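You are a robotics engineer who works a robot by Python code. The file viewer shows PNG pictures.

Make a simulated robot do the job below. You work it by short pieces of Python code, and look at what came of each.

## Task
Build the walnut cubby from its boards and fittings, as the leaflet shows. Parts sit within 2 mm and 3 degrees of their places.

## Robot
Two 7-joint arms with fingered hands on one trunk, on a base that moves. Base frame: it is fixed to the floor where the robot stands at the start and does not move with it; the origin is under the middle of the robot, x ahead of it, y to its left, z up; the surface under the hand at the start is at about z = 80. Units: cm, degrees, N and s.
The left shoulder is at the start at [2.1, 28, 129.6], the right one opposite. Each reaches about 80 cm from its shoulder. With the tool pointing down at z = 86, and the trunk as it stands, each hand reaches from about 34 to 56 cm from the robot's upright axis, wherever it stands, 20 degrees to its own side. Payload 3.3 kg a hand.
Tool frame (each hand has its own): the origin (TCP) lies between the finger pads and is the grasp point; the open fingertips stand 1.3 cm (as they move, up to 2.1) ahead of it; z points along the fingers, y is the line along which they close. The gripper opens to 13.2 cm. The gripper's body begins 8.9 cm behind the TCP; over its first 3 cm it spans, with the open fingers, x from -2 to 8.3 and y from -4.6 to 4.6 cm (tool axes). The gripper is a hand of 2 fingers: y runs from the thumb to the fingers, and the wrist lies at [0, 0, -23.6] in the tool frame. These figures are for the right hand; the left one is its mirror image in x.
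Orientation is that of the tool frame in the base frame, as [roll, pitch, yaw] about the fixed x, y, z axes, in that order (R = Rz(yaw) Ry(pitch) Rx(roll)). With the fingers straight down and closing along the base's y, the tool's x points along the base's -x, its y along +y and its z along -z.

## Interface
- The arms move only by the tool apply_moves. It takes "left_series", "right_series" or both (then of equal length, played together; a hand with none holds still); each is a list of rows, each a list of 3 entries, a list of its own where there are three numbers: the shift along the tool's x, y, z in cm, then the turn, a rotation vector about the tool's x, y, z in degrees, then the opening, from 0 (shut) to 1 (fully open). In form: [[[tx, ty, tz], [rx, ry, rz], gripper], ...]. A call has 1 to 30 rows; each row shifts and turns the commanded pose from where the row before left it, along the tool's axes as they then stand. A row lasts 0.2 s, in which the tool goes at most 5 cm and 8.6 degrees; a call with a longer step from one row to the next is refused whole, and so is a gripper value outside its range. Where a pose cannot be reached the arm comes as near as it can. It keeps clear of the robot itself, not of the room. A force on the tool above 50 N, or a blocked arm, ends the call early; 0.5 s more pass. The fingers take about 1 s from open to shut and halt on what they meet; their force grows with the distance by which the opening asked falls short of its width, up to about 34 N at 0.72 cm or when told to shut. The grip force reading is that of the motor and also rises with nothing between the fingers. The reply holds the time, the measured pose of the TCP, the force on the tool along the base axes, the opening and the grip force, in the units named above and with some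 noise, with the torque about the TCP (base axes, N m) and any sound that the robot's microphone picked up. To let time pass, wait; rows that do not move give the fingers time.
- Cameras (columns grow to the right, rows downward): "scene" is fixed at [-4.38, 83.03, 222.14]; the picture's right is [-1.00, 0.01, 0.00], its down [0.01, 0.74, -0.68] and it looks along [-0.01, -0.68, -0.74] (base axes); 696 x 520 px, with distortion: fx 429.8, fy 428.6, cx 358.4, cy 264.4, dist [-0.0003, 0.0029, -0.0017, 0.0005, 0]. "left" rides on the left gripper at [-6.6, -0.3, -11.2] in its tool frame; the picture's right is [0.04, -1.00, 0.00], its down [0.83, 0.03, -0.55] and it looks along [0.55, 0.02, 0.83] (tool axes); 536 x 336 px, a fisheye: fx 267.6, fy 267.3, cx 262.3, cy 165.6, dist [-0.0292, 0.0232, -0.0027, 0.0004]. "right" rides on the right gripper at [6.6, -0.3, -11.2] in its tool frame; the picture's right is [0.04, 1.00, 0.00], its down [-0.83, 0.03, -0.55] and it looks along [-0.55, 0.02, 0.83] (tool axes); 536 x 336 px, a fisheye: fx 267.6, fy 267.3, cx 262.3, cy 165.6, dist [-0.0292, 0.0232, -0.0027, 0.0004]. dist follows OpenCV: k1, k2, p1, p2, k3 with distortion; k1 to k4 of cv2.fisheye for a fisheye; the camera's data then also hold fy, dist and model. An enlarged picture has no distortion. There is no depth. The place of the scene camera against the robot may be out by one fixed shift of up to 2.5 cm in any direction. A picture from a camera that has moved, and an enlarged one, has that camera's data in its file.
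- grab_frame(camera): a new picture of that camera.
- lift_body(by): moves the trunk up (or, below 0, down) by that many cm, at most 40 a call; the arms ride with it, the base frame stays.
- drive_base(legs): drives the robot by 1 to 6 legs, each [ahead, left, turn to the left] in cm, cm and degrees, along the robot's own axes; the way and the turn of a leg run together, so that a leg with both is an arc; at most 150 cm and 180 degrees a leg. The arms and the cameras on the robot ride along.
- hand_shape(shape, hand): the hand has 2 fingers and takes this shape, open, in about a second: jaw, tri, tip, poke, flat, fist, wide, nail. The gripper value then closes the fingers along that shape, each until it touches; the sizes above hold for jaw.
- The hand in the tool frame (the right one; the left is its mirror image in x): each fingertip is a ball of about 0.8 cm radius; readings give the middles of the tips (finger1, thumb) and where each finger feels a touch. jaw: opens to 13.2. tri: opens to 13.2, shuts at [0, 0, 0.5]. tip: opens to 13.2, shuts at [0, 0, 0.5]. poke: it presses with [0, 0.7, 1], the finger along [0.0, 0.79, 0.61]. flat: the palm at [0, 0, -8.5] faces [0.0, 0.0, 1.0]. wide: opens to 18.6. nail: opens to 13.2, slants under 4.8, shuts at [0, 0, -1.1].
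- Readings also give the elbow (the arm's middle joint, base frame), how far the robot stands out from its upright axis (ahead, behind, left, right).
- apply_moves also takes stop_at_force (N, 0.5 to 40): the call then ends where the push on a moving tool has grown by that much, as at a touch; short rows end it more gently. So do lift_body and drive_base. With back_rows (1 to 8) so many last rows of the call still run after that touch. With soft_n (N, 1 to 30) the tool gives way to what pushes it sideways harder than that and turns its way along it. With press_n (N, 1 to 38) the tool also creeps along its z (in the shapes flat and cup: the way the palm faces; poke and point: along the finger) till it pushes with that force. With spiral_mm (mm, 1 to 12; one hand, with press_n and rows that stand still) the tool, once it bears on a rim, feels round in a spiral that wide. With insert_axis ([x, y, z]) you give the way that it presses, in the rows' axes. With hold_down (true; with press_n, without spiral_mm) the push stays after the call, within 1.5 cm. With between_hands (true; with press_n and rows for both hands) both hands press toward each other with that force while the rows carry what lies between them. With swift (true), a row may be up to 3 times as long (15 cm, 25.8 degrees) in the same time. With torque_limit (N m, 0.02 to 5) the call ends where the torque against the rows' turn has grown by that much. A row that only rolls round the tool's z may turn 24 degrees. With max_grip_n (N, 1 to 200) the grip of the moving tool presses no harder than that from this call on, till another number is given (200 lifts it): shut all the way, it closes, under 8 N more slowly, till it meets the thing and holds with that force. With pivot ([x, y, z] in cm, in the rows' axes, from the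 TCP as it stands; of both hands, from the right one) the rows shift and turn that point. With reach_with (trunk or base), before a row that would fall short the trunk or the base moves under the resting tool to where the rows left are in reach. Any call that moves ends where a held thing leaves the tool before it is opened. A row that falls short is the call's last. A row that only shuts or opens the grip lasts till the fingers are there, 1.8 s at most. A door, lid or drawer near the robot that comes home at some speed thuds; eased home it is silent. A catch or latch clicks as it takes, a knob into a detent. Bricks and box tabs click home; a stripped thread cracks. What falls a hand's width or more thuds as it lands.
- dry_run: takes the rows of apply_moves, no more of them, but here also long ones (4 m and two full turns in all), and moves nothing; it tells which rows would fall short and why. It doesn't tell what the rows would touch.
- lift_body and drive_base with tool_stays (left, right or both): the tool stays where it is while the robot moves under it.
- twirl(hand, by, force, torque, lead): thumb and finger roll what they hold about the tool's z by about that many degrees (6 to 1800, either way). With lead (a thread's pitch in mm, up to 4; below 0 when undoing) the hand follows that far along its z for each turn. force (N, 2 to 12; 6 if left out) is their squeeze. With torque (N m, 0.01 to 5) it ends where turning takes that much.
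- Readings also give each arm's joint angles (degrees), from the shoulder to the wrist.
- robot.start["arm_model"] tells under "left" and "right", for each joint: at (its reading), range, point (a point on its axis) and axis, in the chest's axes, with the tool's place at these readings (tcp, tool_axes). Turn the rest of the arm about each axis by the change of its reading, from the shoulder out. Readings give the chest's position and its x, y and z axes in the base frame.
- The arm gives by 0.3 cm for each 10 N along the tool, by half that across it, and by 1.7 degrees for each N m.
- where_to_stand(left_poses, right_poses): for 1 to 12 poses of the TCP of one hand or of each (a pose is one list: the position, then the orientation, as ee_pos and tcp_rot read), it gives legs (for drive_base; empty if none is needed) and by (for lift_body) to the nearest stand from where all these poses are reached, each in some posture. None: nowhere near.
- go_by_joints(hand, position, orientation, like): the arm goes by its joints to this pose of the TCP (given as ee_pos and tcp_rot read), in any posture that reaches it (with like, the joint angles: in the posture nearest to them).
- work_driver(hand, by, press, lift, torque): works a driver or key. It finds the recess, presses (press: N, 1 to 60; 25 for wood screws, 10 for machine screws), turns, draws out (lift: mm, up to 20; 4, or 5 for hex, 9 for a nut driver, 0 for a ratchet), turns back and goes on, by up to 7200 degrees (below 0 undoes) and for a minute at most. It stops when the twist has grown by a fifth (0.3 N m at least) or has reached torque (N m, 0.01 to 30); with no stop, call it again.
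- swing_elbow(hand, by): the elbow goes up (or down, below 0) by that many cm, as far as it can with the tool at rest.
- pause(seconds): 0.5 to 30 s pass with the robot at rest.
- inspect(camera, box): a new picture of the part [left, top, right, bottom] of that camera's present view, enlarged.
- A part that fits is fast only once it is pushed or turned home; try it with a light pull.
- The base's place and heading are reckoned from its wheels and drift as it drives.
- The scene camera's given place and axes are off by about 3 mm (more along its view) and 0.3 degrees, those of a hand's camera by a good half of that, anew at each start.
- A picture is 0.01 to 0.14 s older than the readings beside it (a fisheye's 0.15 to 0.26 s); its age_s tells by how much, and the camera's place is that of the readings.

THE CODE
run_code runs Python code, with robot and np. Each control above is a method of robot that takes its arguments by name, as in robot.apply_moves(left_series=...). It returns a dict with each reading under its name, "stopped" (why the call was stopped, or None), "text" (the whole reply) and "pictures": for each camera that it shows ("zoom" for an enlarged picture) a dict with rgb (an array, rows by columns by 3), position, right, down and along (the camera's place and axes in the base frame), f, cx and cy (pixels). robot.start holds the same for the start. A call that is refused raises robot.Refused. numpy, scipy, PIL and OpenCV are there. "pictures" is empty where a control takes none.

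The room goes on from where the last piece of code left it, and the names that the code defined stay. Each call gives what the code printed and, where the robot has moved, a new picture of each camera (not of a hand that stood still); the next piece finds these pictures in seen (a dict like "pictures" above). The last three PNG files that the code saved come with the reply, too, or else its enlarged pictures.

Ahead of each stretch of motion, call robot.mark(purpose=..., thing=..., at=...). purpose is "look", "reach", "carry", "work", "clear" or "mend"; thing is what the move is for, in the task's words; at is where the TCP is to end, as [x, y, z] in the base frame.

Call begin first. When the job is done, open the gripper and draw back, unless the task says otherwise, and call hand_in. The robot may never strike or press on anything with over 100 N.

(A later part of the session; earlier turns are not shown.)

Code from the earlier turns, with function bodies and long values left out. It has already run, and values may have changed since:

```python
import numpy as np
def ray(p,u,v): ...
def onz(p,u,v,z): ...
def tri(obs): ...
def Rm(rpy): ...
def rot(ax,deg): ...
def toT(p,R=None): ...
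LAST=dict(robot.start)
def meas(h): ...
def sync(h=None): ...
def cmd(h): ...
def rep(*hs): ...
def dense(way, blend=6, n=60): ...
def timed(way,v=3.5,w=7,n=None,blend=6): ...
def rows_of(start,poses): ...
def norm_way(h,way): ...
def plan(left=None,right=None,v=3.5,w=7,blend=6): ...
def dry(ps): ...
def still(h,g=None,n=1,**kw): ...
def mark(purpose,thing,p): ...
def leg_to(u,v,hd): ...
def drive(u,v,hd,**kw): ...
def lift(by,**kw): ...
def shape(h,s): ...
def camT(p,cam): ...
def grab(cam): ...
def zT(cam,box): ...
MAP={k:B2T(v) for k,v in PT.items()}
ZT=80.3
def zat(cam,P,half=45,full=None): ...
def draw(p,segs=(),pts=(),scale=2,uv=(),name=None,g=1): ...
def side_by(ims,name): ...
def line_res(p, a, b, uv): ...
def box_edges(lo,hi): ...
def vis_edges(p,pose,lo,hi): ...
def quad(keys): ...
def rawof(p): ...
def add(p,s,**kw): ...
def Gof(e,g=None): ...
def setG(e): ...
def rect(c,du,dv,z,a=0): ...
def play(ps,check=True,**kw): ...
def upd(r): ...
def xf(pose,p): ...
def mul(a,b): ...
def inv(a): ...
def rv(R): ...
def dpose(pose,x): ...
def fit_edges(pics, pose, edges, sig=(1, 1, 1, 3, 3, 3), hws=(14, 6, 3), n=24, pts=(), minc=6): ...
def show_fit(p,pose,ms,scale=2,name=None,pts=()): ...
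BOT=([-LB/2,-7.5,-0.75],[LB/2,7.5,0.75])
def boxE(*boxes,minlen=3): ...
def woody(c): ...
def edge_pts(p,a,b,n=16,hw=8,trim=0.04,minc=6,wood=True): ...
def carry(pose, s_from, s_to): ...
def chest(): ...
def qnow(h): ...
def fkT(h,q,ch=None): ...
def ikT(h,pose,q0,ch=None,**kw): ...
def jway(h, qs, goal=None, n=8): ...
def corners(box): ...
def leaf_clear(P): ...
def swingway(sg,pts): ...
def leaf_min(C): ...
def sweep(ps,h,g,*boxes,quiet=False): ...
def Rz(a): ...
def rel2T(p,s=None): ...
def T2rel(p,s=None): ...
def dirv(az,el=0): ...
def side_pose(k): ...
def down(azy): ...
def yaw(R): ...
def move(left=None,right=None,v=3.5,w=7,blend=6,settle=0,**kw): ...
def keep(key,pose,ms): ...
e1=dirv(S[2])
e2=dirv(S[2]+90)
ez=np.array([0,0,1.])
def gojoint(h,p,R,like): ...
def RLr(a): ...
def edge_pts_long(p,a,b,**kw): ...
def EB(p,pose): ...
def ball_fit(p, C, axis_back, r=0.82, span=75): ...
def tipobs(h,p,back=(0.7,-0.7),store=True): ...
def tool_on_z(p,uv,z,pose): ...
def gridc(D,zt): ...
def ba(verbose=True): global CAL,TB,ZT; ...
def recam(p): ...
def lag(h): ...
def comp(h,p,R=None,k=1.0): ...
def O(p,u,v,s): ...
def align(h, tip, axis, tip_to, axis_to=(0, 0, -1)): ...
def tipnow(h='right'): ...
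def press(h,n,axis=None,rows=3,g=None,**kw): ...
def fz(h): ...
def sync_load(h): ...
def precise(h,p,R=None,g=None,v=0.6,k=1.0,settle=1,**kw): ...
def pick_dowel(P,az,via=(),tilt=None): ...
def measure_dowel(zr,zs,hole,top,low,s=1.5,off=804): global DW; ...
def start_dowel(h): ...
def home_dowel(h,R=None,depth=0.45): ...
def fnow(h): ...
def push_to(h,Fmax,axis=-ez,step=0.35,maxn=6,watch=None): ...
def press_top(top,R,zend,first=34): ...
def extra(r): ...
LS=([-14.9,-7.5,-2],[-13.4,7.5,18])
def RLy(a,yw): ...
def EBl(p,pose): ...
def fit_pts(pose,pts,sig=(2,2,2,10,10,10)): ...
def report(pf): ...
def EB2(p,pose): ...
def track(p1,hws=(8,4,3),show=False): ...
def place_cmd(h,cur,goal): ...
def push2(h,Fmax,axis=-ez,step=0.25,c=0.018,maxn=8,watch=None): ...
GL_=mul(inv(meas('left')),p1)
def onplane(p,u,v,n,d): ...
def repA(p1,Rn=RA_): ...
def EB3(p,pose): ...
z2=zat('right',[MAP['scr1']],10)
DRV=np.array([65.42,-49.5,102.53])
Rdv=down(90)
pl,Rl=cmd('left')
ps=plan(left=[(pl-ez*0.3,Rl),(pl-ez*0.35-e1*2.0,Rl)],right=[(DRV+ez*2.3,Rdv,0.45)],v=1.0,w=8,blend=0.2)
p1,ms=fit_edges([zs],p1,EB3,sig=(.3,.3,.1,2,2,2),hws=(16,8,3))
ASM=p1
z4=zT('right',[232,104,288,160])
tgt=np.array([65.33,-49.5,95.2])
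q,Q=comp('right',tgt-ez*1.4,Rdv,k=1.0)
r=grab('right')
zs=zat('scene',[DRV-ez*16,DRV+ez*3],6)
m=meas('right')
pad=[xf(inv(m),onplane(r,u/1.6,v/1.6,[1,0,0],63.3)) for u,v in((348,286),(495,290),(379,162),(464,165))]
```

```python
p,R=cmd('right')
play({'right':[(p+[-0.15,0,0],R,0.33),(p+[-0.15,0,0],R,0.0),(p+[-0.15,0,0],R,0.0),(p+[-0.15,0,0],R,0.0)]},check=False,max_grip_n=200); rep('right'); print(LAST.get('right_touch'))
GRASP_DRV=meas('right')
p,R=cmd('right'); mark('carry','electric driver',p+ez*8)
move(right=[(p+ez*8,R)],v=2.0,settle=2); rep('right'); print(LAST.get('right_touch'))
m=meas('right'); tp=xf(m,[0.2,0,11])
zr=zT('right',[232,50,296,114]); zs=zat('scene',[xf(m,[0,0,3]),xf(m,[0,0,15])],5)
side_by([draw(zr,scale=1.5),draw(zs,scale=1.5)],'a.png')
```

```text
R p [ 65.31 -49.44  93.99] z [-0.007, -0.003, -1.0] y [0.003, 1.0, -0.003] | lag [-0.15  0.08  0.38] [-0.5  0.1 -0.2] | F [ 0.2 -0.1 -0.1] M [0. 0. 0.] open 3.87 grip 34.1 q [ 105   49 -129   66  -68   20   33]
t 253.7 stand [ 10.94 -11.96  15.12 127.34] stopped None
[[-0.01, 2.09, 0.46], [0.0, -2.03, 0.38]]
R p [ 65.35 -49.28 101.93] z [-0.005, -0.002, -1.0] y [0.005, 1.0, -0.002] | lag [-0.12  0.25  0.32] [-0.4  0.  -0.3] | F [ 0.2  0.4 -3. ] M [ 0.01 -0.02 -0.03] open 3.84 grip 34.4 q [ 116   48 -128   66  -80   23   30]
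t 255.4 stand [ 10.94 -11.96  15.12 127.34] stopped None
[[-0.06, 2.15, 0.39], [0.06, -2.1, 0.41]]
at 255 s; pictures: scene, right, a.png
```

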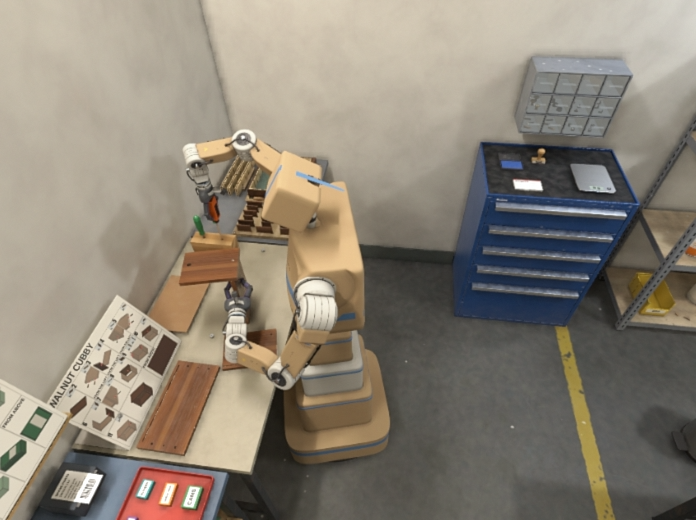

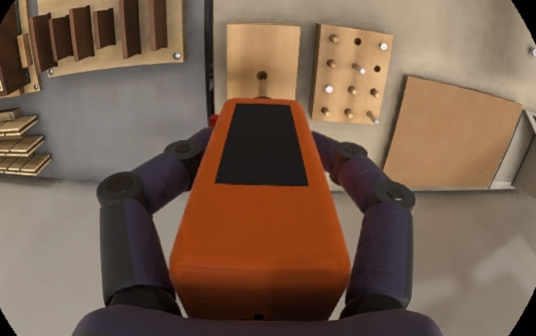

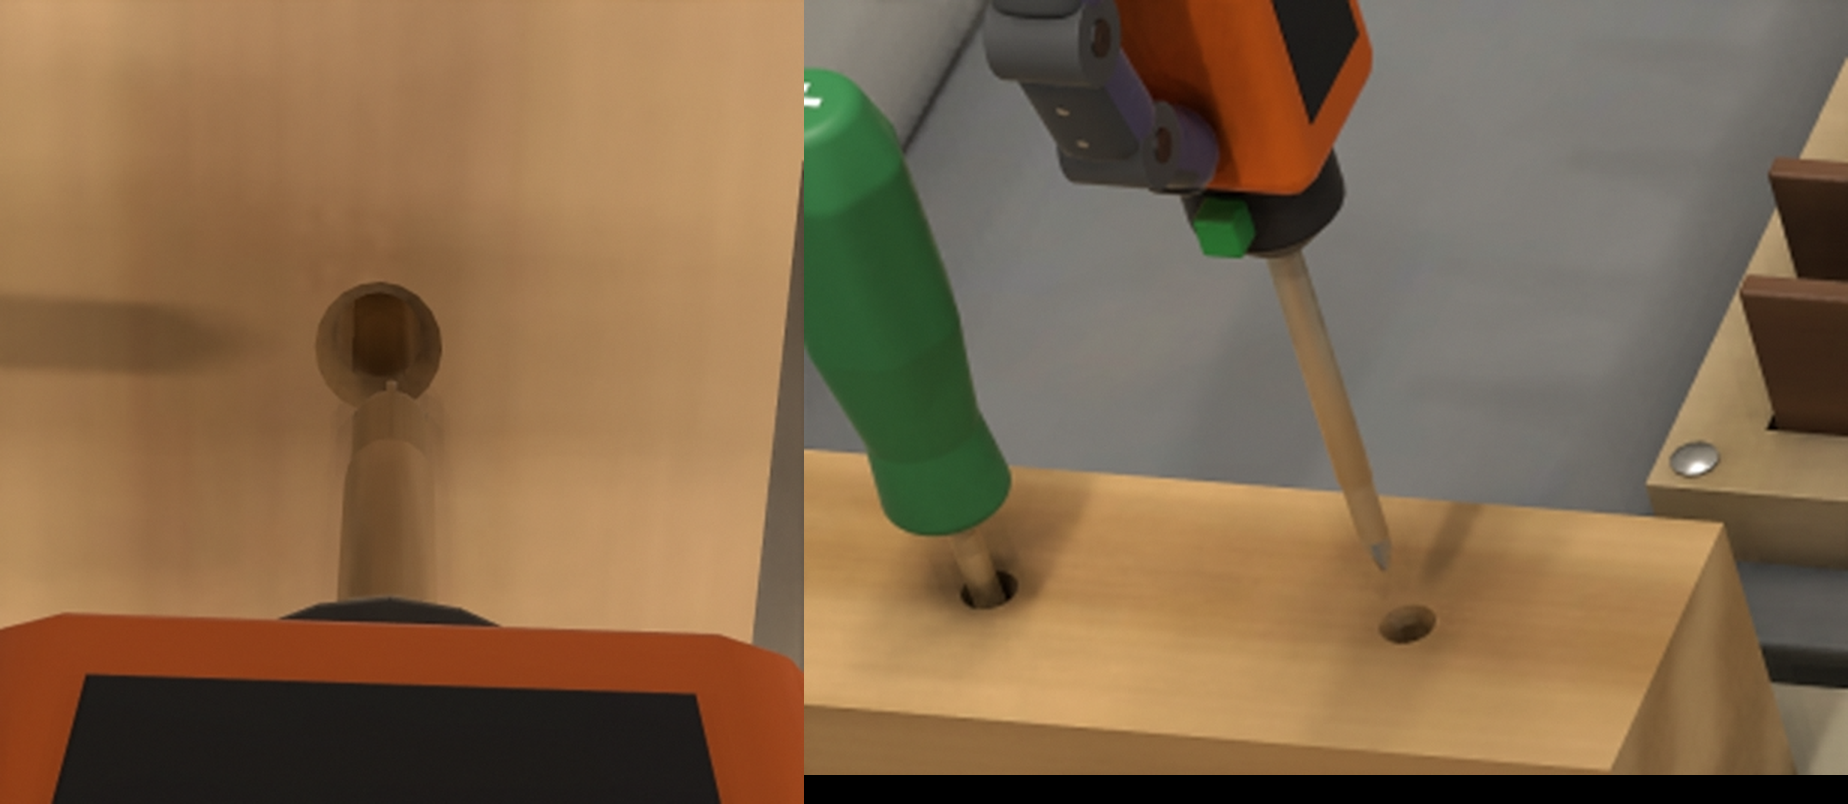

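```python
T_,e_=tri([O(zr,392,380,1.5),O(zs,1383-804,571,1.5)]); H_,e2_=tri([O(zr,379,345,1.5),O(zs,1407-804,623,1.5)])
print(T_,e_,H_,e2_); m=meas('right'); TIP=xf(inv(m),T_); print('tip in tool',TIP)
STAND_HOLE=H_
# shank direction from the scene picture: chuck end of the shank
o,d=ray(zs,(1283-804)/1.5,255/1.5); t=(T_[1]-o[1])/d[1]; print('shank top in tool',xf(inv(m),o+d*t))
print('screw head from this place')
z5=zat('right',[MAP['scr1']],14); z6=zat('scene',[MAP['scr1']],14); side_by([draw(z5,pts=[[61.37,-35.48,83.94]],scale=1.5),draw(z6,pts=[[61.37,-35.48,83.94]],scale=1.5)],'a.png')
```

```text
[ 65.35 -49.12  88.55] [0.066, 0.066] [ 65.37 -49.25  87.02] [0.015, 0.015]
tip in tool [-0.06  0.18 13.38]
shank top in tool [0.   0.17 5.17]
screw head from this place
at 255 s; pictures: a.png
```

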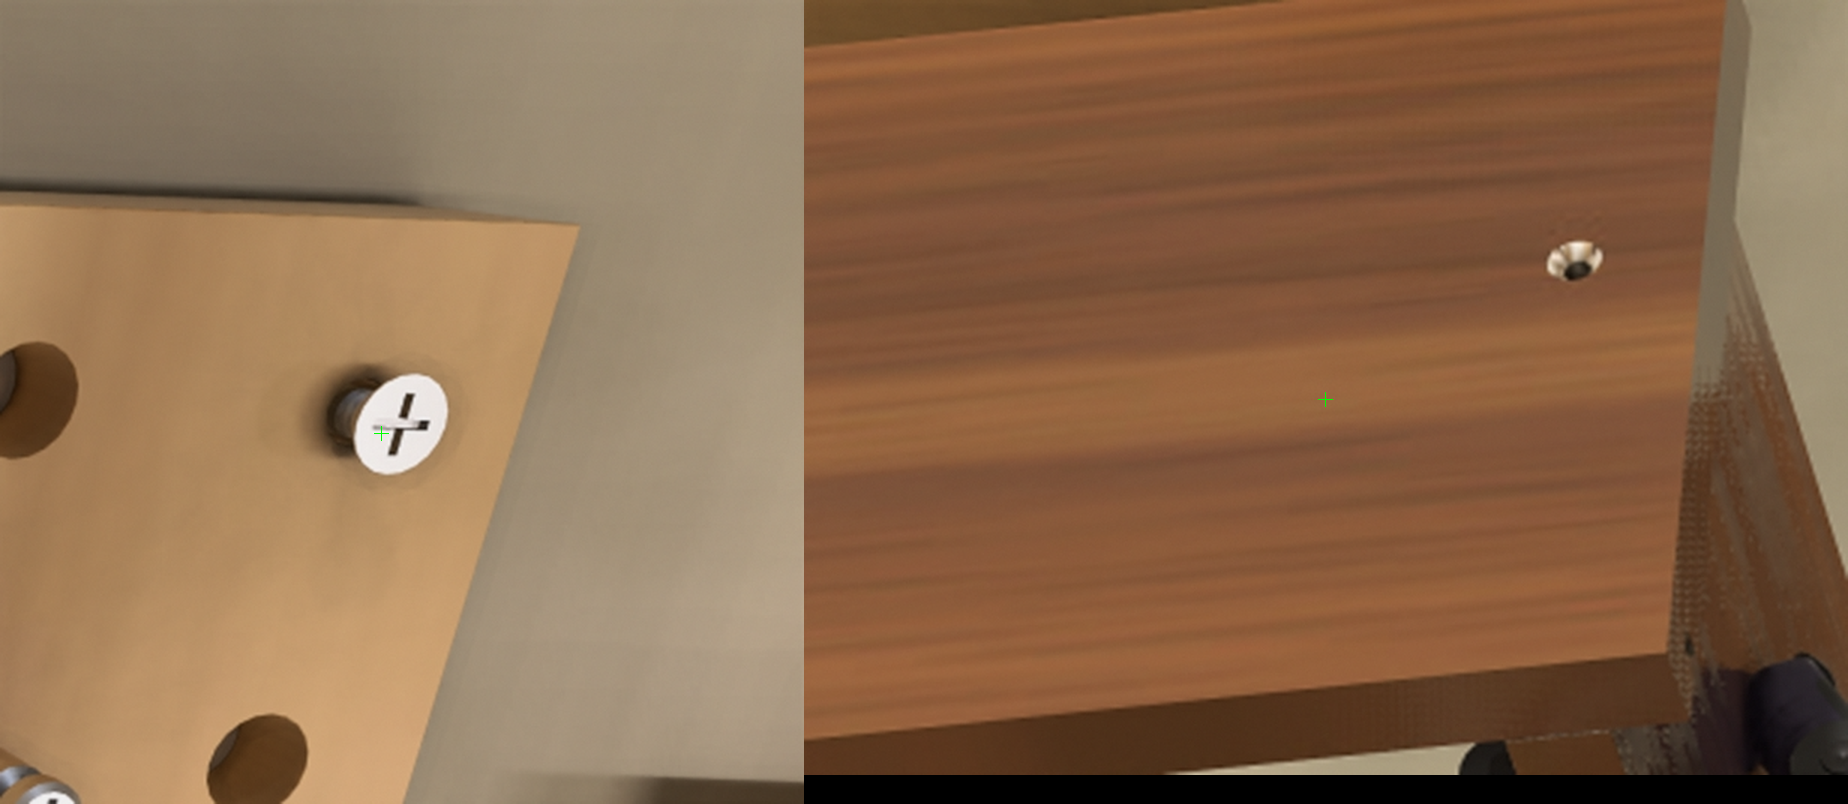

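```python
print(onz(z5,400/1.5,424/1.5,83.94),tri([O(z5,400,424,1.5),O(z2,1206-804,394,1.5)]))
o,d=ray(zr,392/1.5,380/1.5); mi=inv(m); ot,dt=xf(mi,o),mi[1]@d; TIP=ot+dt*(13.38-ot[2])/dt[2]; print(TIP)
def tipT(): return xf(meas('right'),TIP)
def tcp_for(tip,R): return np.array(tip,float)-R@TIP
S1=np.array([61.33,-35.38,83.94])
mark('reach','screw',tcp_for(S1+ez*0.6,Rdv))
q,Q=comp('right',tcp_for(S1+ez*0.9,Rdv),Rdv,k=0.6)
move(right=[(q+ez*3.2+[0.3,-1,0],Q),(q,Q)],v=2.5,blend=2.0,settle=2); rep('right'); print(tipT()-S1)
ZBOX=[242,54,286,98]
zr=zT('right',ZBOX); draw(zr,pts=[tipT(),S1],scale=1.5,name='a.png')
```

```text
[ 61.29 -35.35  83.94] (array([ 61.32, -35.15,  83.43]), [0.045, 0.045])
[ 0.    0.16 13.38]
R p [ 60.98 -35.46  98.28] z [0.002, 0.002, -1.0] y [-0.004, 1.0, 0.002] | lag [-0.42  0.23  0.25] [-0.2 -0.1  0.1] | F [ 0.3  0.5 -3.4] M [0.01 0.01 0.01] open 3.84 grip 33.7 q [ 110   42 -120   90  -73   14   62]
t 257.7 stand [ 10.94 -11.96  15.12 127.41] stopped None
[-0.33  0.1   0.96]
at 258 s; pictures: scene, right, a.png
```

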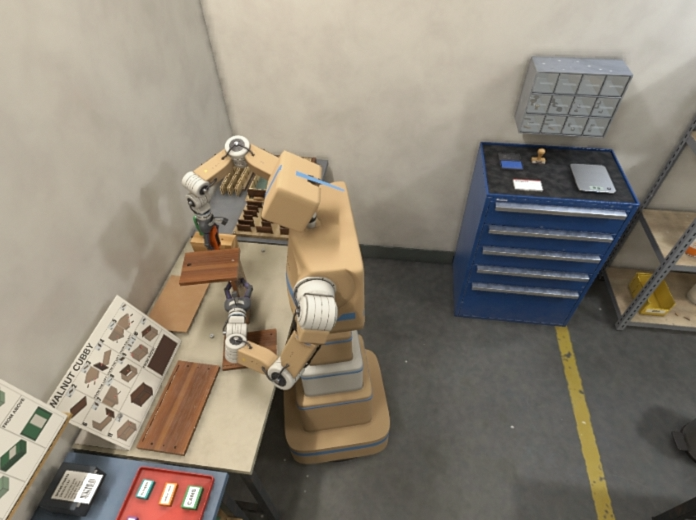

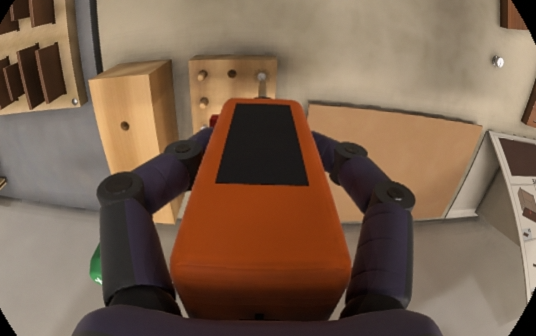

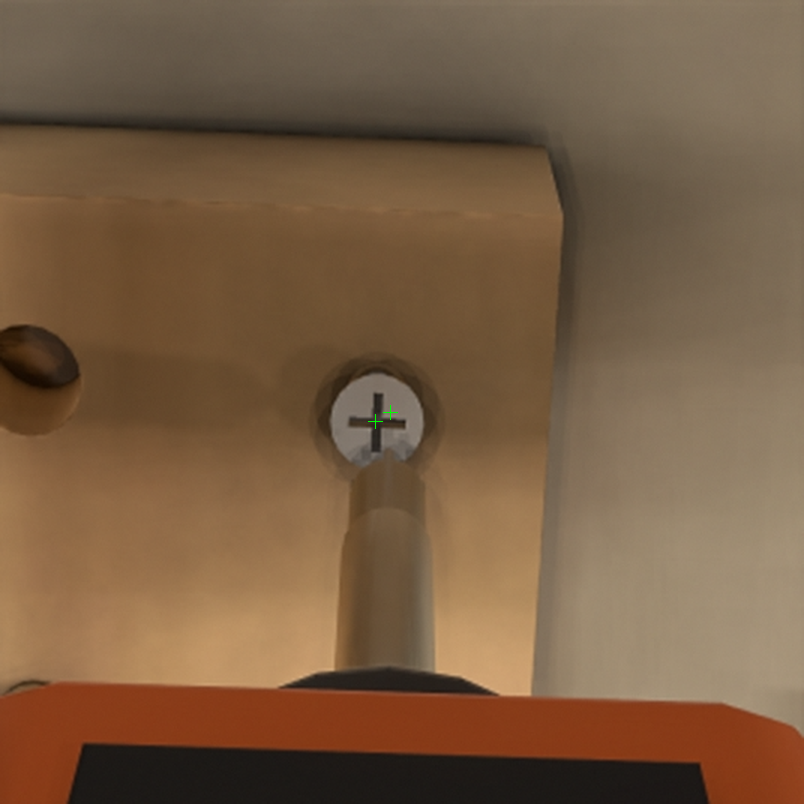

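```python
def in_tool(p,u,v,z,pose=None):
    o,d=ray(p,u,v); mi=inv(pose or meas('right')); ot,dt=xf(mi,o),mi[1]@d; return ot+dt*(z-ot[2])/dt[2]
print(zr['f'],zr['cx'],zr['cy'],zr['rgb'].shape)
for nm,(u,v),z_ in(('tip',(391,447),13.38),('chuck',(388,667),3.0),('padL',(84,743),0.97),('padR',(700,763),0.97)): print(nm,in_tool(zr,u/1.5,v/1.5,z_))
zq=zT('right',[232,50,296,114]); print(zq['f']); draw(zq,pts=[tipT()],scale=1.5,name='a.png')
```

```text
1999.6 254.0 973.5 (536, 536, 3)
tip [-0.27  0.18 13.38]
chuck [1.49 0.05 3.  ]
padL [ 1.81 -1.27  0.97]
padR [1.82 1.36 0.97]
1977.7
at 258 s; pictures: a.png
```

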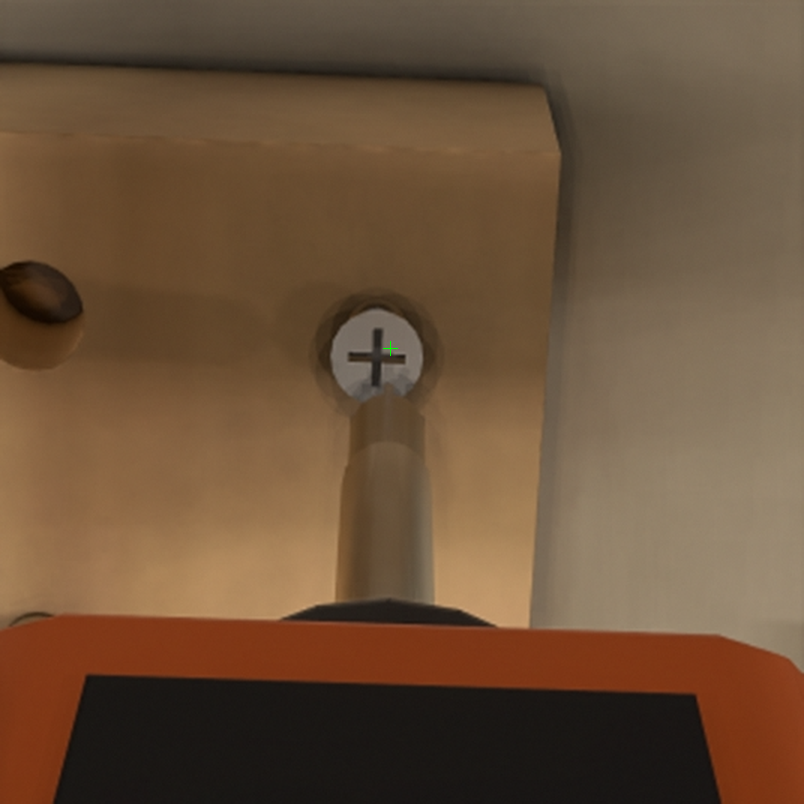

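```python
def campose(raw):
    M=np.array([raw['right'],raw['down'],raw['along']],float).T;U,_,Vt=np.linalg.svd(M);return (np.array(raw['position'],float),U@Vt)
st=robot.start; MOUNT={}
for h in('left','right'):
    tp_=(np.array(st[h+'_ee_pos'],float),Rm(st[h+'_tcp_rot'])); MOUNT[h]=mul(inv(tp_),campose(st['pictures'][h])); print(h,MOUNT[h][0],MOUNT[h][1].T.round(4).tolist())
def toolof(p): return toT(*mul(campose(p['raw']),inv(MOUNT[p['cam']])))
for p in(zr,zq,grab('right')): t=toolof(p); print(t[0],t[0]-meas('right')[0],rv(t[1]@meas('right')[1].T))
def in_tool(p,u,v,z): 
    o,d=ray(p,u,v); mi=inv(toolof(p)); ot,dt=xf(mi,o),mi[1]@d; return ot+dt*(z-ot[2])/dt[2]
TIP=in_tool(zq,391/1.5,381/1.5,13.38); print('TIP',TIP)
S1=onz(zq,377/1.5,357/1.5,83.94); print('screw',S1,'tip-screw',xf(toolof(zq),TIP)-S1)
```

```text
left [ -6.52  -0.39 -11.34] [[0.0419, -0.9991, 0.0015], [0.8343, 0.0341, -0.5502], [0.5497, 0.0243, 0.835]]
right [  6.57  -0.31 -11.33] [[0.0403, 0.9992, -0.0004], [-0.8327, 0.0334, -0.5527], [-0.5522, 0.0227, 0.8334]]
[ 61.18 -35.4   98.28] [ 0.2   0.06 -0.  ] [-0.04 -0.12 -0.02]
[ 61.18 -35.4   98.28] [ 0.2   0.06 -0.  ] [-0.04 -0.12 -0.02]
[ 61.18 -35.4   98.28] [ 0.2   0.06 -0.  ] [-0.04 -0.12 -0.02]
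TIP [-0.03  0.13 13.38]
screw [ 61.33 -35.37  83.94] tip-screw [-0.07  0.11  0.96]
at 258 s; pictures: none, as the robot has not moved
```

```python
for i in range(5):
    g_=robot.grab_frame(camera='right'); 
    if 'right_ee_pos' in g_:
        tp_=(np.array(g_['right_ee_pos'],float),Rm(g_['right_tcp_rot'])); mm=mul(inv(tp_),campose(g_['pictures']['right'])); print(g_['clock'],g_['right_ee_pos'],g_['right_tcp_rot'],mm[0],g_['pictures']['right']['position'])
    else: print(list(g_.keys())); break
print(LAST['right_ee_pos'],LAST['right_tcp_rot'])
```

```text
['stopped', 'text', 'taken', 'pictures']
[56.07, -43.52, 98.28] [179.9, 0.1, 172.6]
at 258 s; pictures: none, as the robot has not moved
```

```python
mark('work','screw (pick up on the bit)',tcp_for(S1+ez*2,Rdv))
p,R=cmd('right'); move(right=[(p+[0.06,-0.1,-0.35],R)],v=0.5,settle=2)
zq=zT('right',[232,50,296,114]); e=xf(toolof(zq),TIP)-S1; print(e)
assert np.hypot(*e[:2])<0.18
r_=upd(robot.work_driver(hand='right',by=360,press=6,lift=20)); extra(r_); sync('right'); rep('right')
zq2=zT('right',[232,50,296,114]); side_by([draw(zq,scale=1.4),draw(zq2,scale=1.4)],'a.png'); print(xf(toolof(zq2),TIP)-S1)
```

```text
[-0.1  -0.1   0.49]
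>> turned: 0.0
R p [ 61.19 -35.31  99.15] z [-0.008, -0.004, -1.0] y [0.911, 0.412, -0.009] | lag [0. 0. 0.] [0. 0. 0.] | F [ 1.   0.3 -3.9] M [-0.01  0.02  0.03] open 3.85 grip 33.6 q [ 105   43 -109   87  -82   11  125]
t 298.1 stand [ 10.94 -11.96  15.12 127.44] stopped None
[-0.02 -0.21  1.76]
at 298 s; pictures: scene, right, a.png
```

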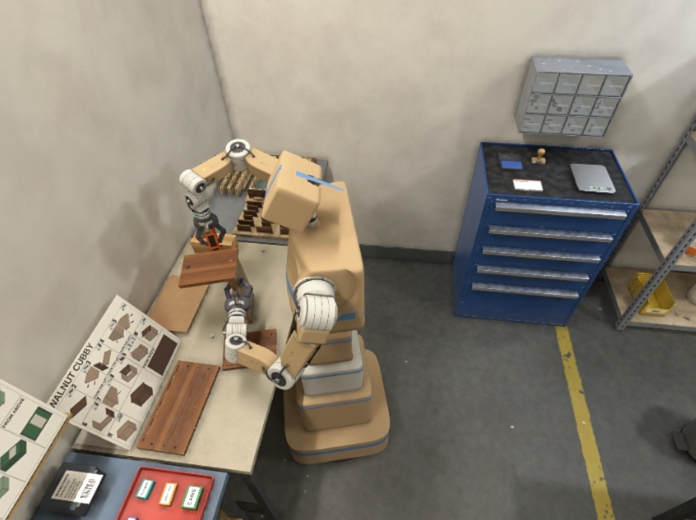

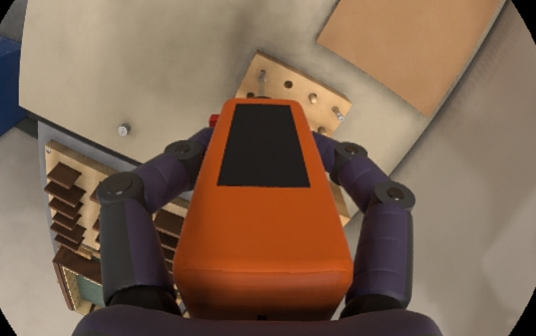

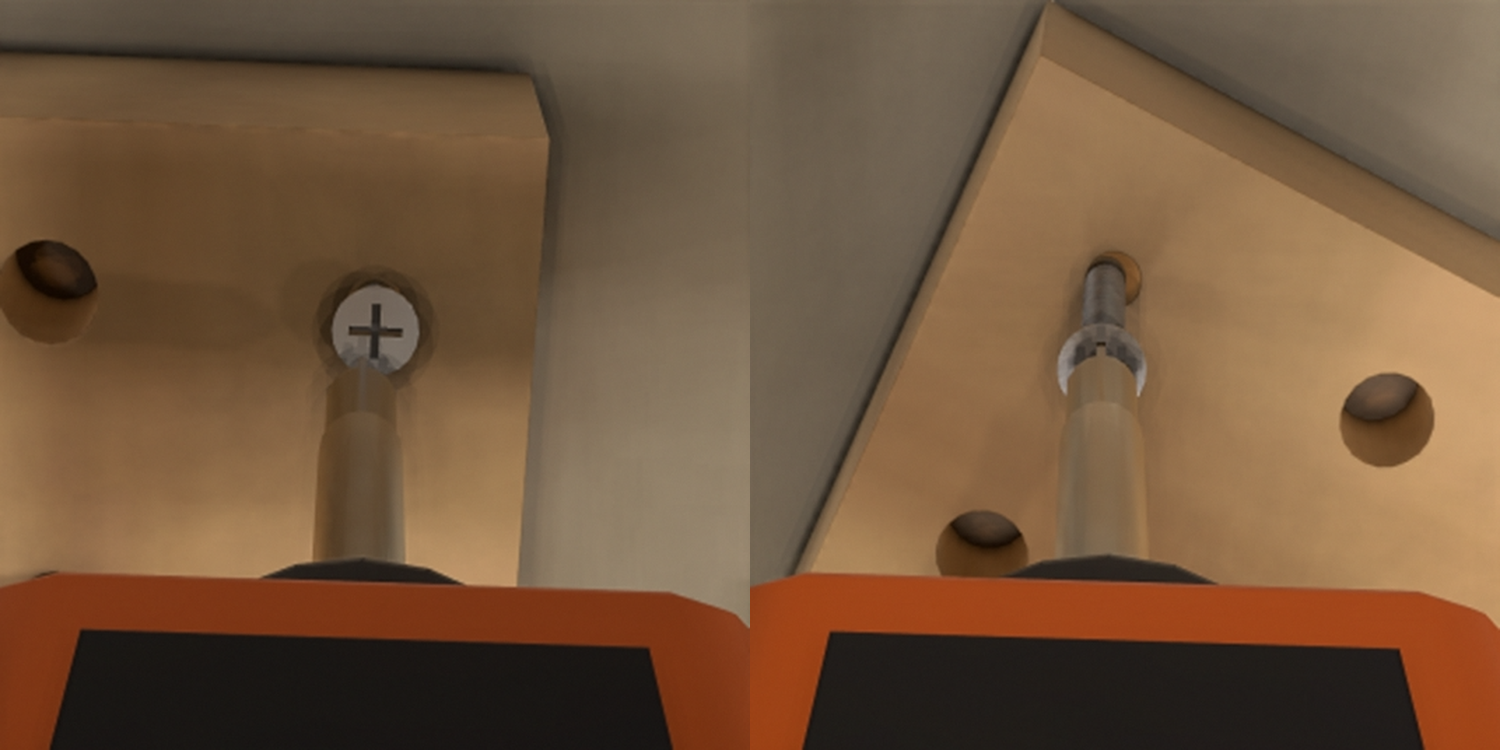

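```python
HJ=xf(ASM,[-14.9,-1,0]); z6=zat('scene',[HJ],10); print(HJ); draw(z6,pts=[HJ],scale=1.2,name='a.png')
p,R=cmd('right'); Rs=down(105)
up1=(p+ez*2.6+R[:,1]*0.08,R)
fin=tcp_for(HJ+ez*4.9,Rs)
way=[(p+ez*6,R),((56.5,-33.5,118),down(55)),((50,-28,127.3),down(90)),(fin+[0.8,-1.5,0.6],Rs),(fin,Rs)]
ps=plan(right=[up1]+way,v=3.5,w=7,blend=3); dry(ps)
q=qnow('right')
for p_,R_,g_ in ps['right'][::2]:
    q,e,m_=ikT('right',(p_,R_),q); t_=xf(inv(ASM),p_-ez*17.2); print(np.round(q),round(e,2),round(m_),'screw point in cubby frame',t_.round(1))
```

```text
[ 45.1  -17.73 108.45]
dry(17): every row is in reach
right fingertips at the last pose, as now bent (base frame): [[42.3, -21.5, 126.2], [43.0, -26.6, 126.2]]
[ 111.   40. -119.   88.  -76.   17.  126.] 0.0 8 screw point in cubby frame [ 10.5 -21.9  11.5]
[ 122.   38. -124.   89.  -78.   24.  125.] 0.0 6 screw point in cubby frame [  4.9 -21.8  11.2]
[ 133.   37. -128.   94.  -79.   32.  115.] 0.0 5 screw point in cubby frame [ -0.7 -20.5   9.5]
[ 143.   33. -131.   95.  -80.   41.  103.] 0.0 4 screw point in cubby frame [ -6.1 -19.3   7.7]
[ 150.   29. -132.   97.  -80.   48.   92.] 0.0 4 screw point in cubby frame [-10.1 -17.    5.8]
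[ 156.   24. -132.   97.  -80.   55.   81.] 0.0 4 screw point in cubby frame [-13.6 -14.4   3.9]
[ 160.   18. -131.   96.  -78.   62.   72.] 0.0 6 screw point in cubby frame [-16.4 -10.8   2.1]
[ 159.   13. -123.   96.  -74.   64.   74.] 0.0 10 screw point in cubby frame [-16.6  -4.4   0.7]
[ 157.   10. -118.   96.  -72.   63.   79.] 0.0 12 screw point in cubby frame [-16.   -1.1  -0. ]
at 298 s; pictures: scene, a.png
```

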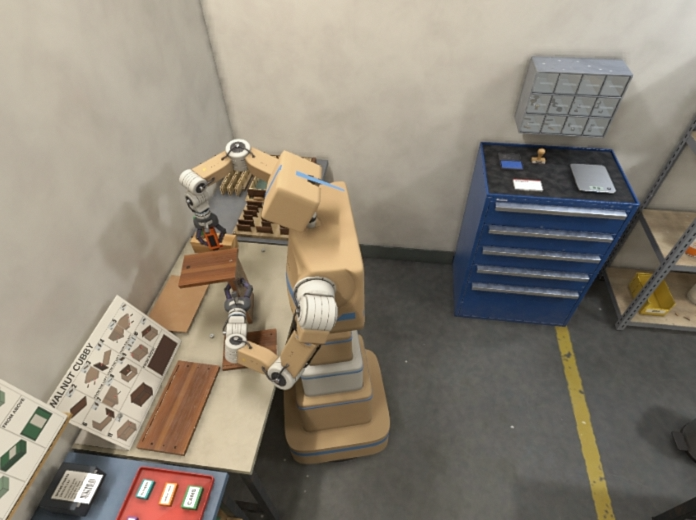

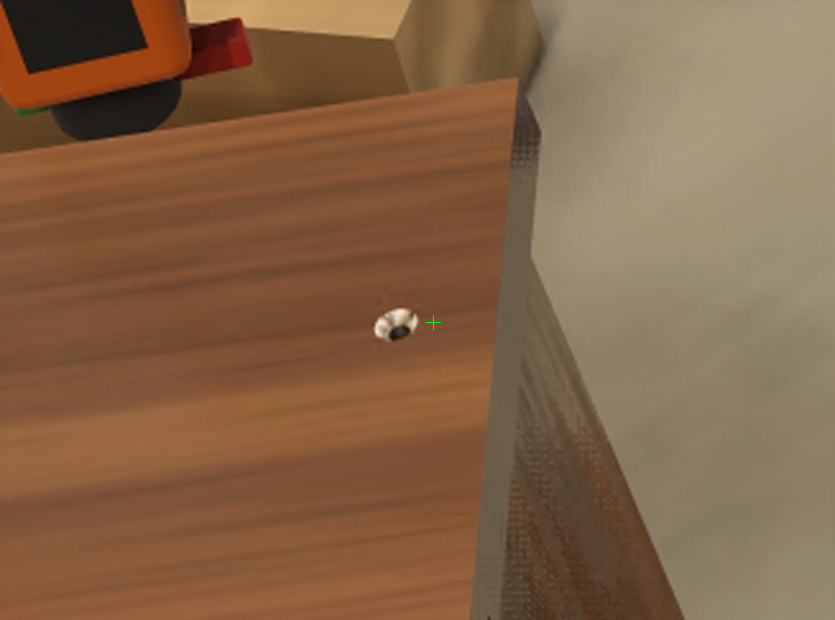

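```python
rep('left')
zs=zat('scene',[xf(ASM,c) for b in(BOT,LS) for c in corners(b)],10); l=grab('left')
g0=(ASM[0]+e1*0.2,rot(e2,2)@ASM[1])
p1,ms=fit_edges([zs],g0,EB3,sig=(.3,.3,.03,.1,2,2),hws=(14,7,3)); repA(p1)
print('foot',xf(p1,[13.4,0,0]),'was',xf(ASM,[13.4,0,0]),'hole',xf(p1,[-14.9,-1,0]))
side_by([show_fit(zs,p1,ms,1.3),draw(l,[(xf(p1,a),xf(p1,b)) for a,b in EB3(l,p1)],scale=1.3)],'a.png')
```

```text
L p [ 44.51 -16.48  98.53] z [0.273, -0.962, 0.006] y [0.962, 0.273, 0.029] | lag [ 0.07 -0.15  0.25] [-0.1 -0.4  0.1] | F [1.2 0.8 4.2] M [-0.06  0.14  0.02] open 1.11 grip 33.7 q [ 20   5 -38  82 -53  10 102]
t 298.1 stand [ 10.94 -11.96  15.12 127.44] stopped None
fit: d [-0.61 -0.12  0.11 -0.6   2.2   0.13] sd [0.04 0.06 0.06 0.07 0.04 0.05] inliers 164/171
centre [ 44.37 -16.86  93.66] tilt [-1.26  4.37 -0.98] about e1,e2,z [-0.08  4.55 -0.98] in hand [ 4.87 -0.37  0.29]
foot [ 43.35 -17.14  80.3 ] was [ 44.73 -16.81  80.15] hole [ 45.75 -17.51 108.51]
at 298 s; pictures: a.png
```

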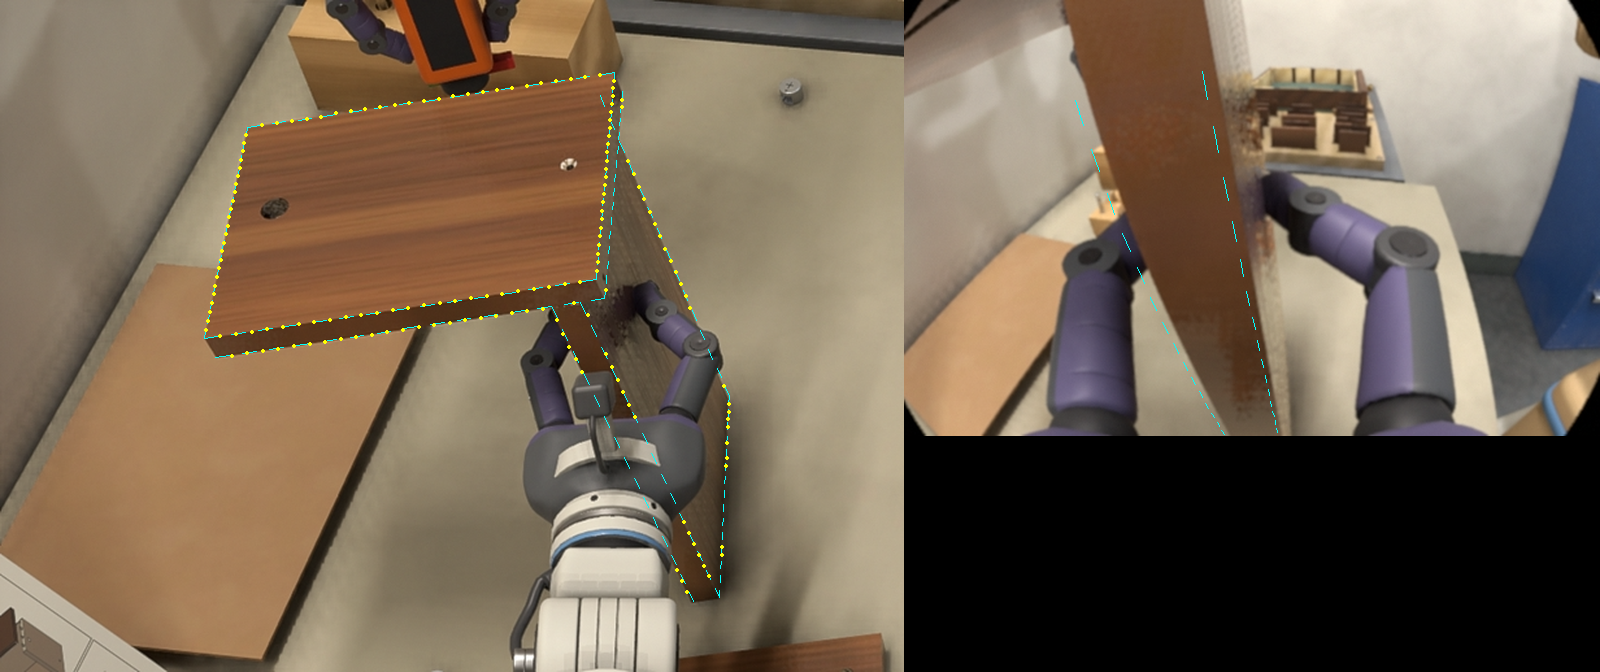

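```python
foot=xf(p1,[13.4,0,0.75]); foot[2]=ZT; pl,Rl=cmd('left'); dR=rot(e2,-4.6)
Lg=(foot+dR@(pl-foot)-ez*0.05,rot(e2,-2.0)@dR@Rl); print(pl,Lg[0])
ASM=(foot+dR@(p1[0]-ez*0.15+[0.1,-0.15,0]-foot),dR@p1[1]); HJ=xf(ASM,[-14.9,-1,0]); print(HJ)
fin=tcp_for(HJ+ez*5.0,Rs)
way=[(p+ez*6.5,R),((56,-33.5,118),down(55)),((49,-28,127.3),down(90)),(fin+[0.8,-1.5,0.6],Rs),(fin,Rs)]
mark('carry','screw',fin)
move(right=[up1],v=1.0)
move(left=[Lg],right=way,v=3.2,w=7,blend=3,settle=3); rep('left','right')
zq=zT('right',[232,40,296,104]); zs=zat('scene',[HJ,HJ+ez*6],6); side_by([draw(zq,scale=1.5,pts=[HJ]),draw(zs,scale=1.5,pts=[HJ])],'a.png')
```

```text
[ 44.43 -16.33  98.28] [ 43.02 -16.71  98.21]
[ 43.66 -18.25 108.39]
L p [ 43.09 -16.9   98.42] z [0.268, -0.963, 0.012] y [0.954, 0.268, 0.139] | lag [ 0.07 -0.19  0.21] [-0.5 -0.2 -0.1] | F [0.4 0.2 6.8] M [-0.08  0.21 -0.01] open 1.15 grip 33.7 q [ 18   6 -39  85 -51  10  96]
R p [ 43.71 -18.59 126.88] z [0.0, -0.002, -1.0] y [-0.256, 0.967, -0.002] | lag [ 0.05 -0.21  0.11] [-0.1 -0.  -0.2] | F [ 0.  -0.3 -4.2] M [-0.01 -0.04  0.02] open 3.85 grip 34.3 q [ 159   12 -117  100  -70   64   83]
t 304.5 stand [ 10.94 -11.96  15.12 127.48] stopped None
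at 305 s; pictures: scene, right, left, a.png
```

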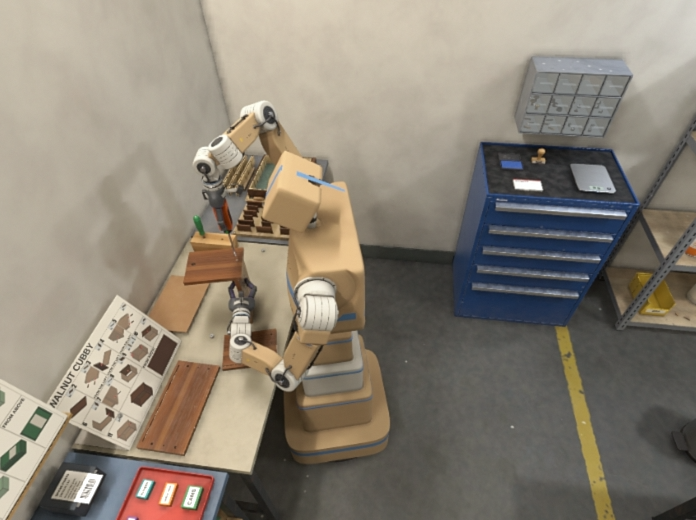

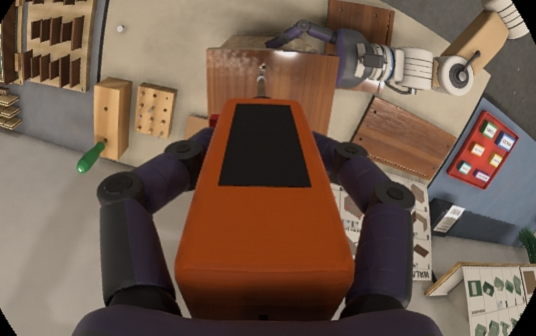

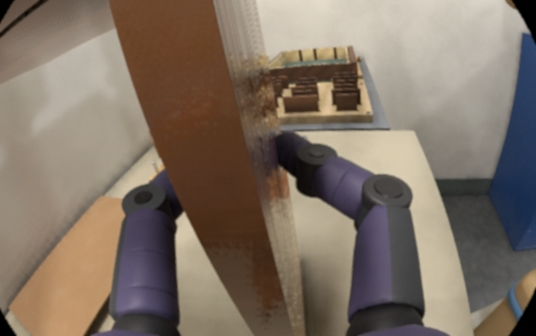

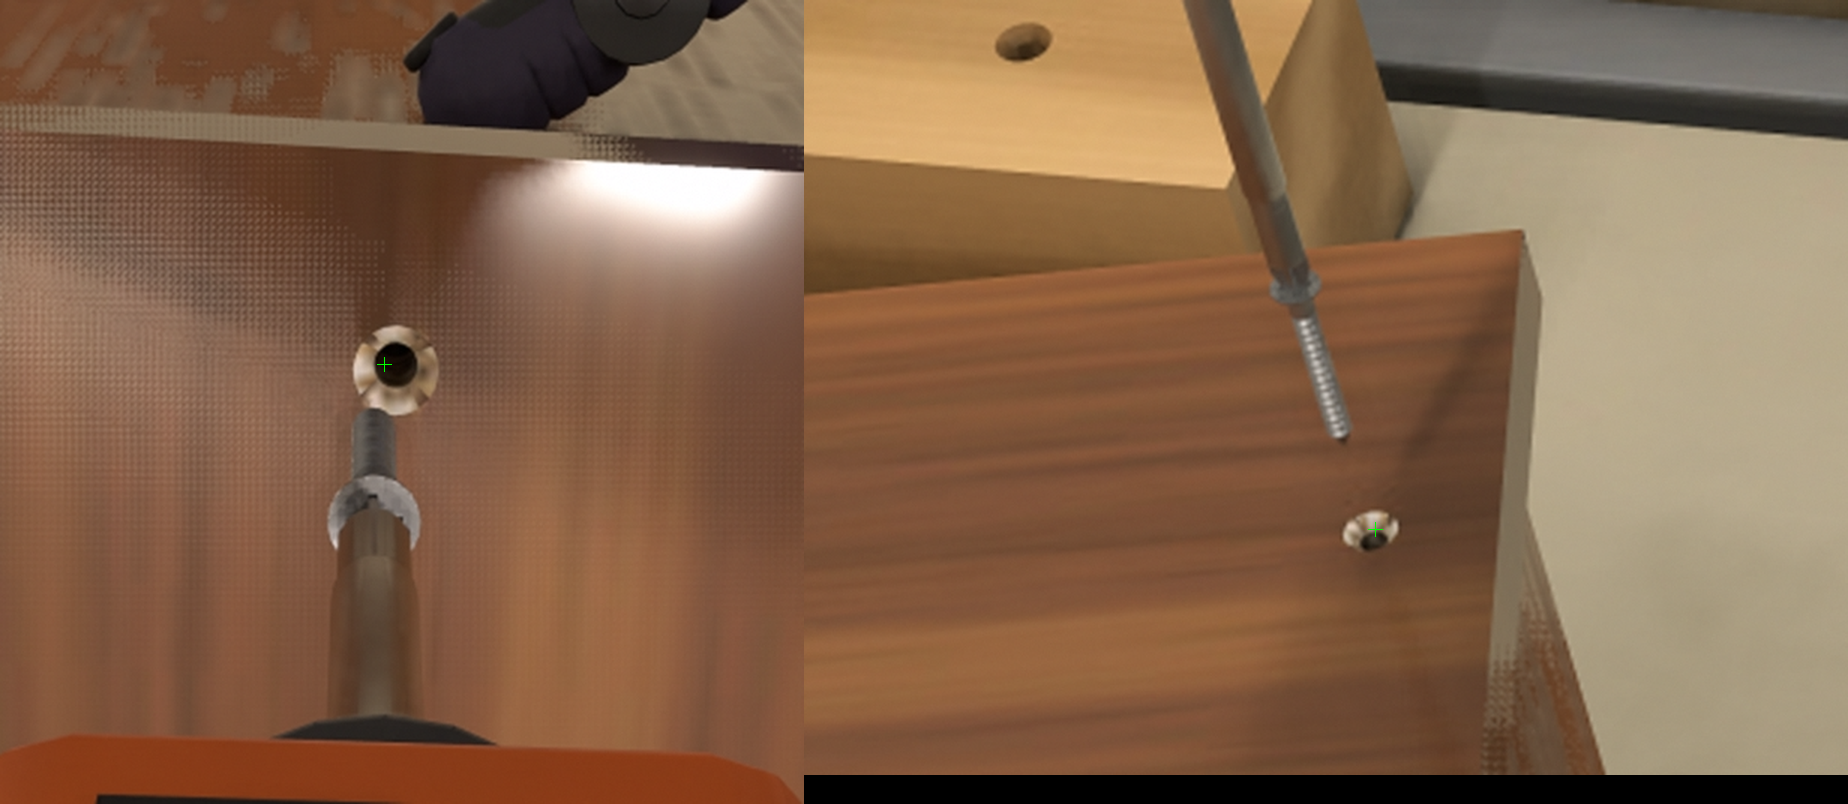

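```python
def tri2(zr,zs,a,s=1.5,off=804): return tri([O(zr,a[0],a[1],s),O(zs,a[2]-off,a[3],s)])
Hh=tri2(zq,zs,(396,370,1371,530)); Pp=tri2(zq,zs,(374,422,1345,445)); Hd=tri2(zq,zs,(374,521,1296,287))
t=toolof(zq); print('hole',Hh,'point',Pp,'head',Hd); print('point in tool',xf(inv(t),Pp[0]),'head in tool',xf(inv(t),Hd[0]),'point-hole',Pp[0]-Hh[0])
z7=zat('scene',[xf(ASM,c) for b in(BOT,LS) for c in corners(b)],10); z8=zT('right',[190,30,350,110])
p1,ms=fit_edges([z7],ASM,EB3,sig=(.3,.3,.03,.1,2,2),hws=(10,5,3)); repA(p1); print(xf(p1,[-14.9,-1,0]))
```

```text
hole (array([ 43.66, -18.13, 108.51]), [0.01, 0.01]) point (array([ 43.78, -18.31, 110.23]), [0.01, 0.01]) head (array([ 43.76, -18.32, 113.72]), [0.01, 0.01])
point in tool [-0.09 -0.02 16.51] head in tool [-0.06 -0.02 13.02] point-hole [ 0.12 -0.19  1.72]
fit: d [ 0.01  0.04  0.01 -0.2   0.12 -0.11] sd [0.02 0.04 0.03 0.08 0.05 0.07] inliers 148/157
centre [ 43.44 -17.24  93.51] tilt [-0.23  0.05 -1.09] about e1,e2,z [-0.21  0.11 -1.09] in hand [ 4.9  -0.44  0.36]
[ 43.69 -18.15 108.41]
at 305 s; pictures: 558_zoom.png, 559_zoom.png
```

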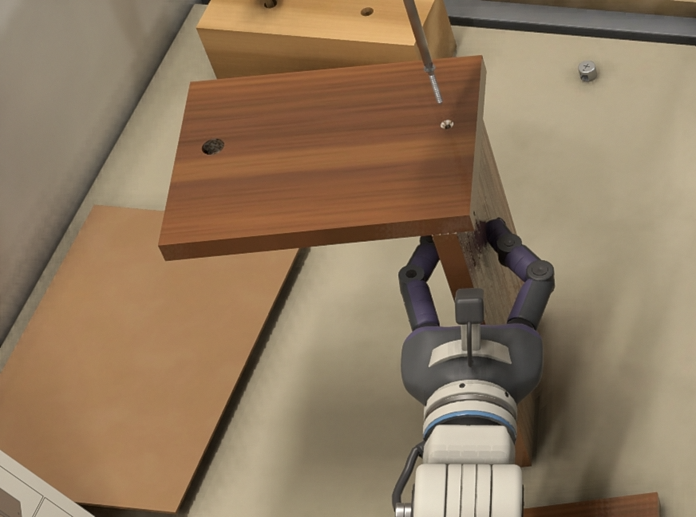

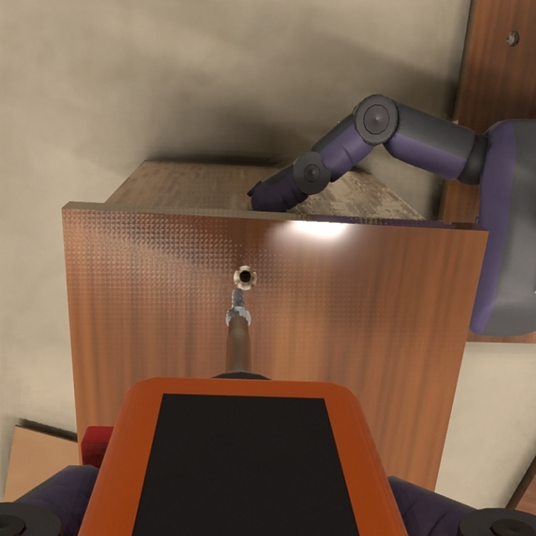

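```python
PT=xf(inv(t),Pp[0]); HJ=Hh[0]
e=Pp[0]-Hh[0]; p,R=cmd('right'); pl,Rl=cmd('left')
mark('work','screw',p-[e[0],e[1],e[2]-0.5])
move(right=[(p-[e[0],e[1],e[2]-0.55],R)],left=[(pl-ez*0.15,Rl)],v=0.5,settle=3); rep('left','right')
zq=zT('right',[232,40,296,104]); zs=zat('scene',[HJ,HJ+ez*4],6); pt=xf(toolof(zq),PT); print(pt-HJ)
side_by([draw(zq,scale=1.5,pts=[HJ,pt]),draw(zs,scale=1.5,pts=[HJ,pt])],'a.png')
```

```text
L p [ 43.11 -16.91  98.41] z [0.268, -0.963, 0.014] y [0.953, 0.268, 0.14] | lag [ 0.09 -0.2   0.35] [-0.6 -0.3 -0.1] | F [-0.5  1.   8.9] M [-0.11  0.2  -0.03] open 1.15 grip 33.8 q [ 18   6 -39  85 -51  10  95]
R p [ 43.55 -18.27 125.47] z [0.0, -0.002, -1.0] y [-0.256, 0.967, -0.002] | lag [ 0.01 -0.09 -0.13] [-0.1 -0.  -0.2] | F [ 0.1  0.  -3.2] M [-0.01  0.04 -0.03] open 3.85 grip 33.9 q [ 157   13 -115  102  -69   61   87]
t 307.0 stand [ 10.94 -11.96  15.12 127.48] stopped None
[ 0.06 -0.1   0.51]
at 307 s; pictures: scene, right, a.png
```

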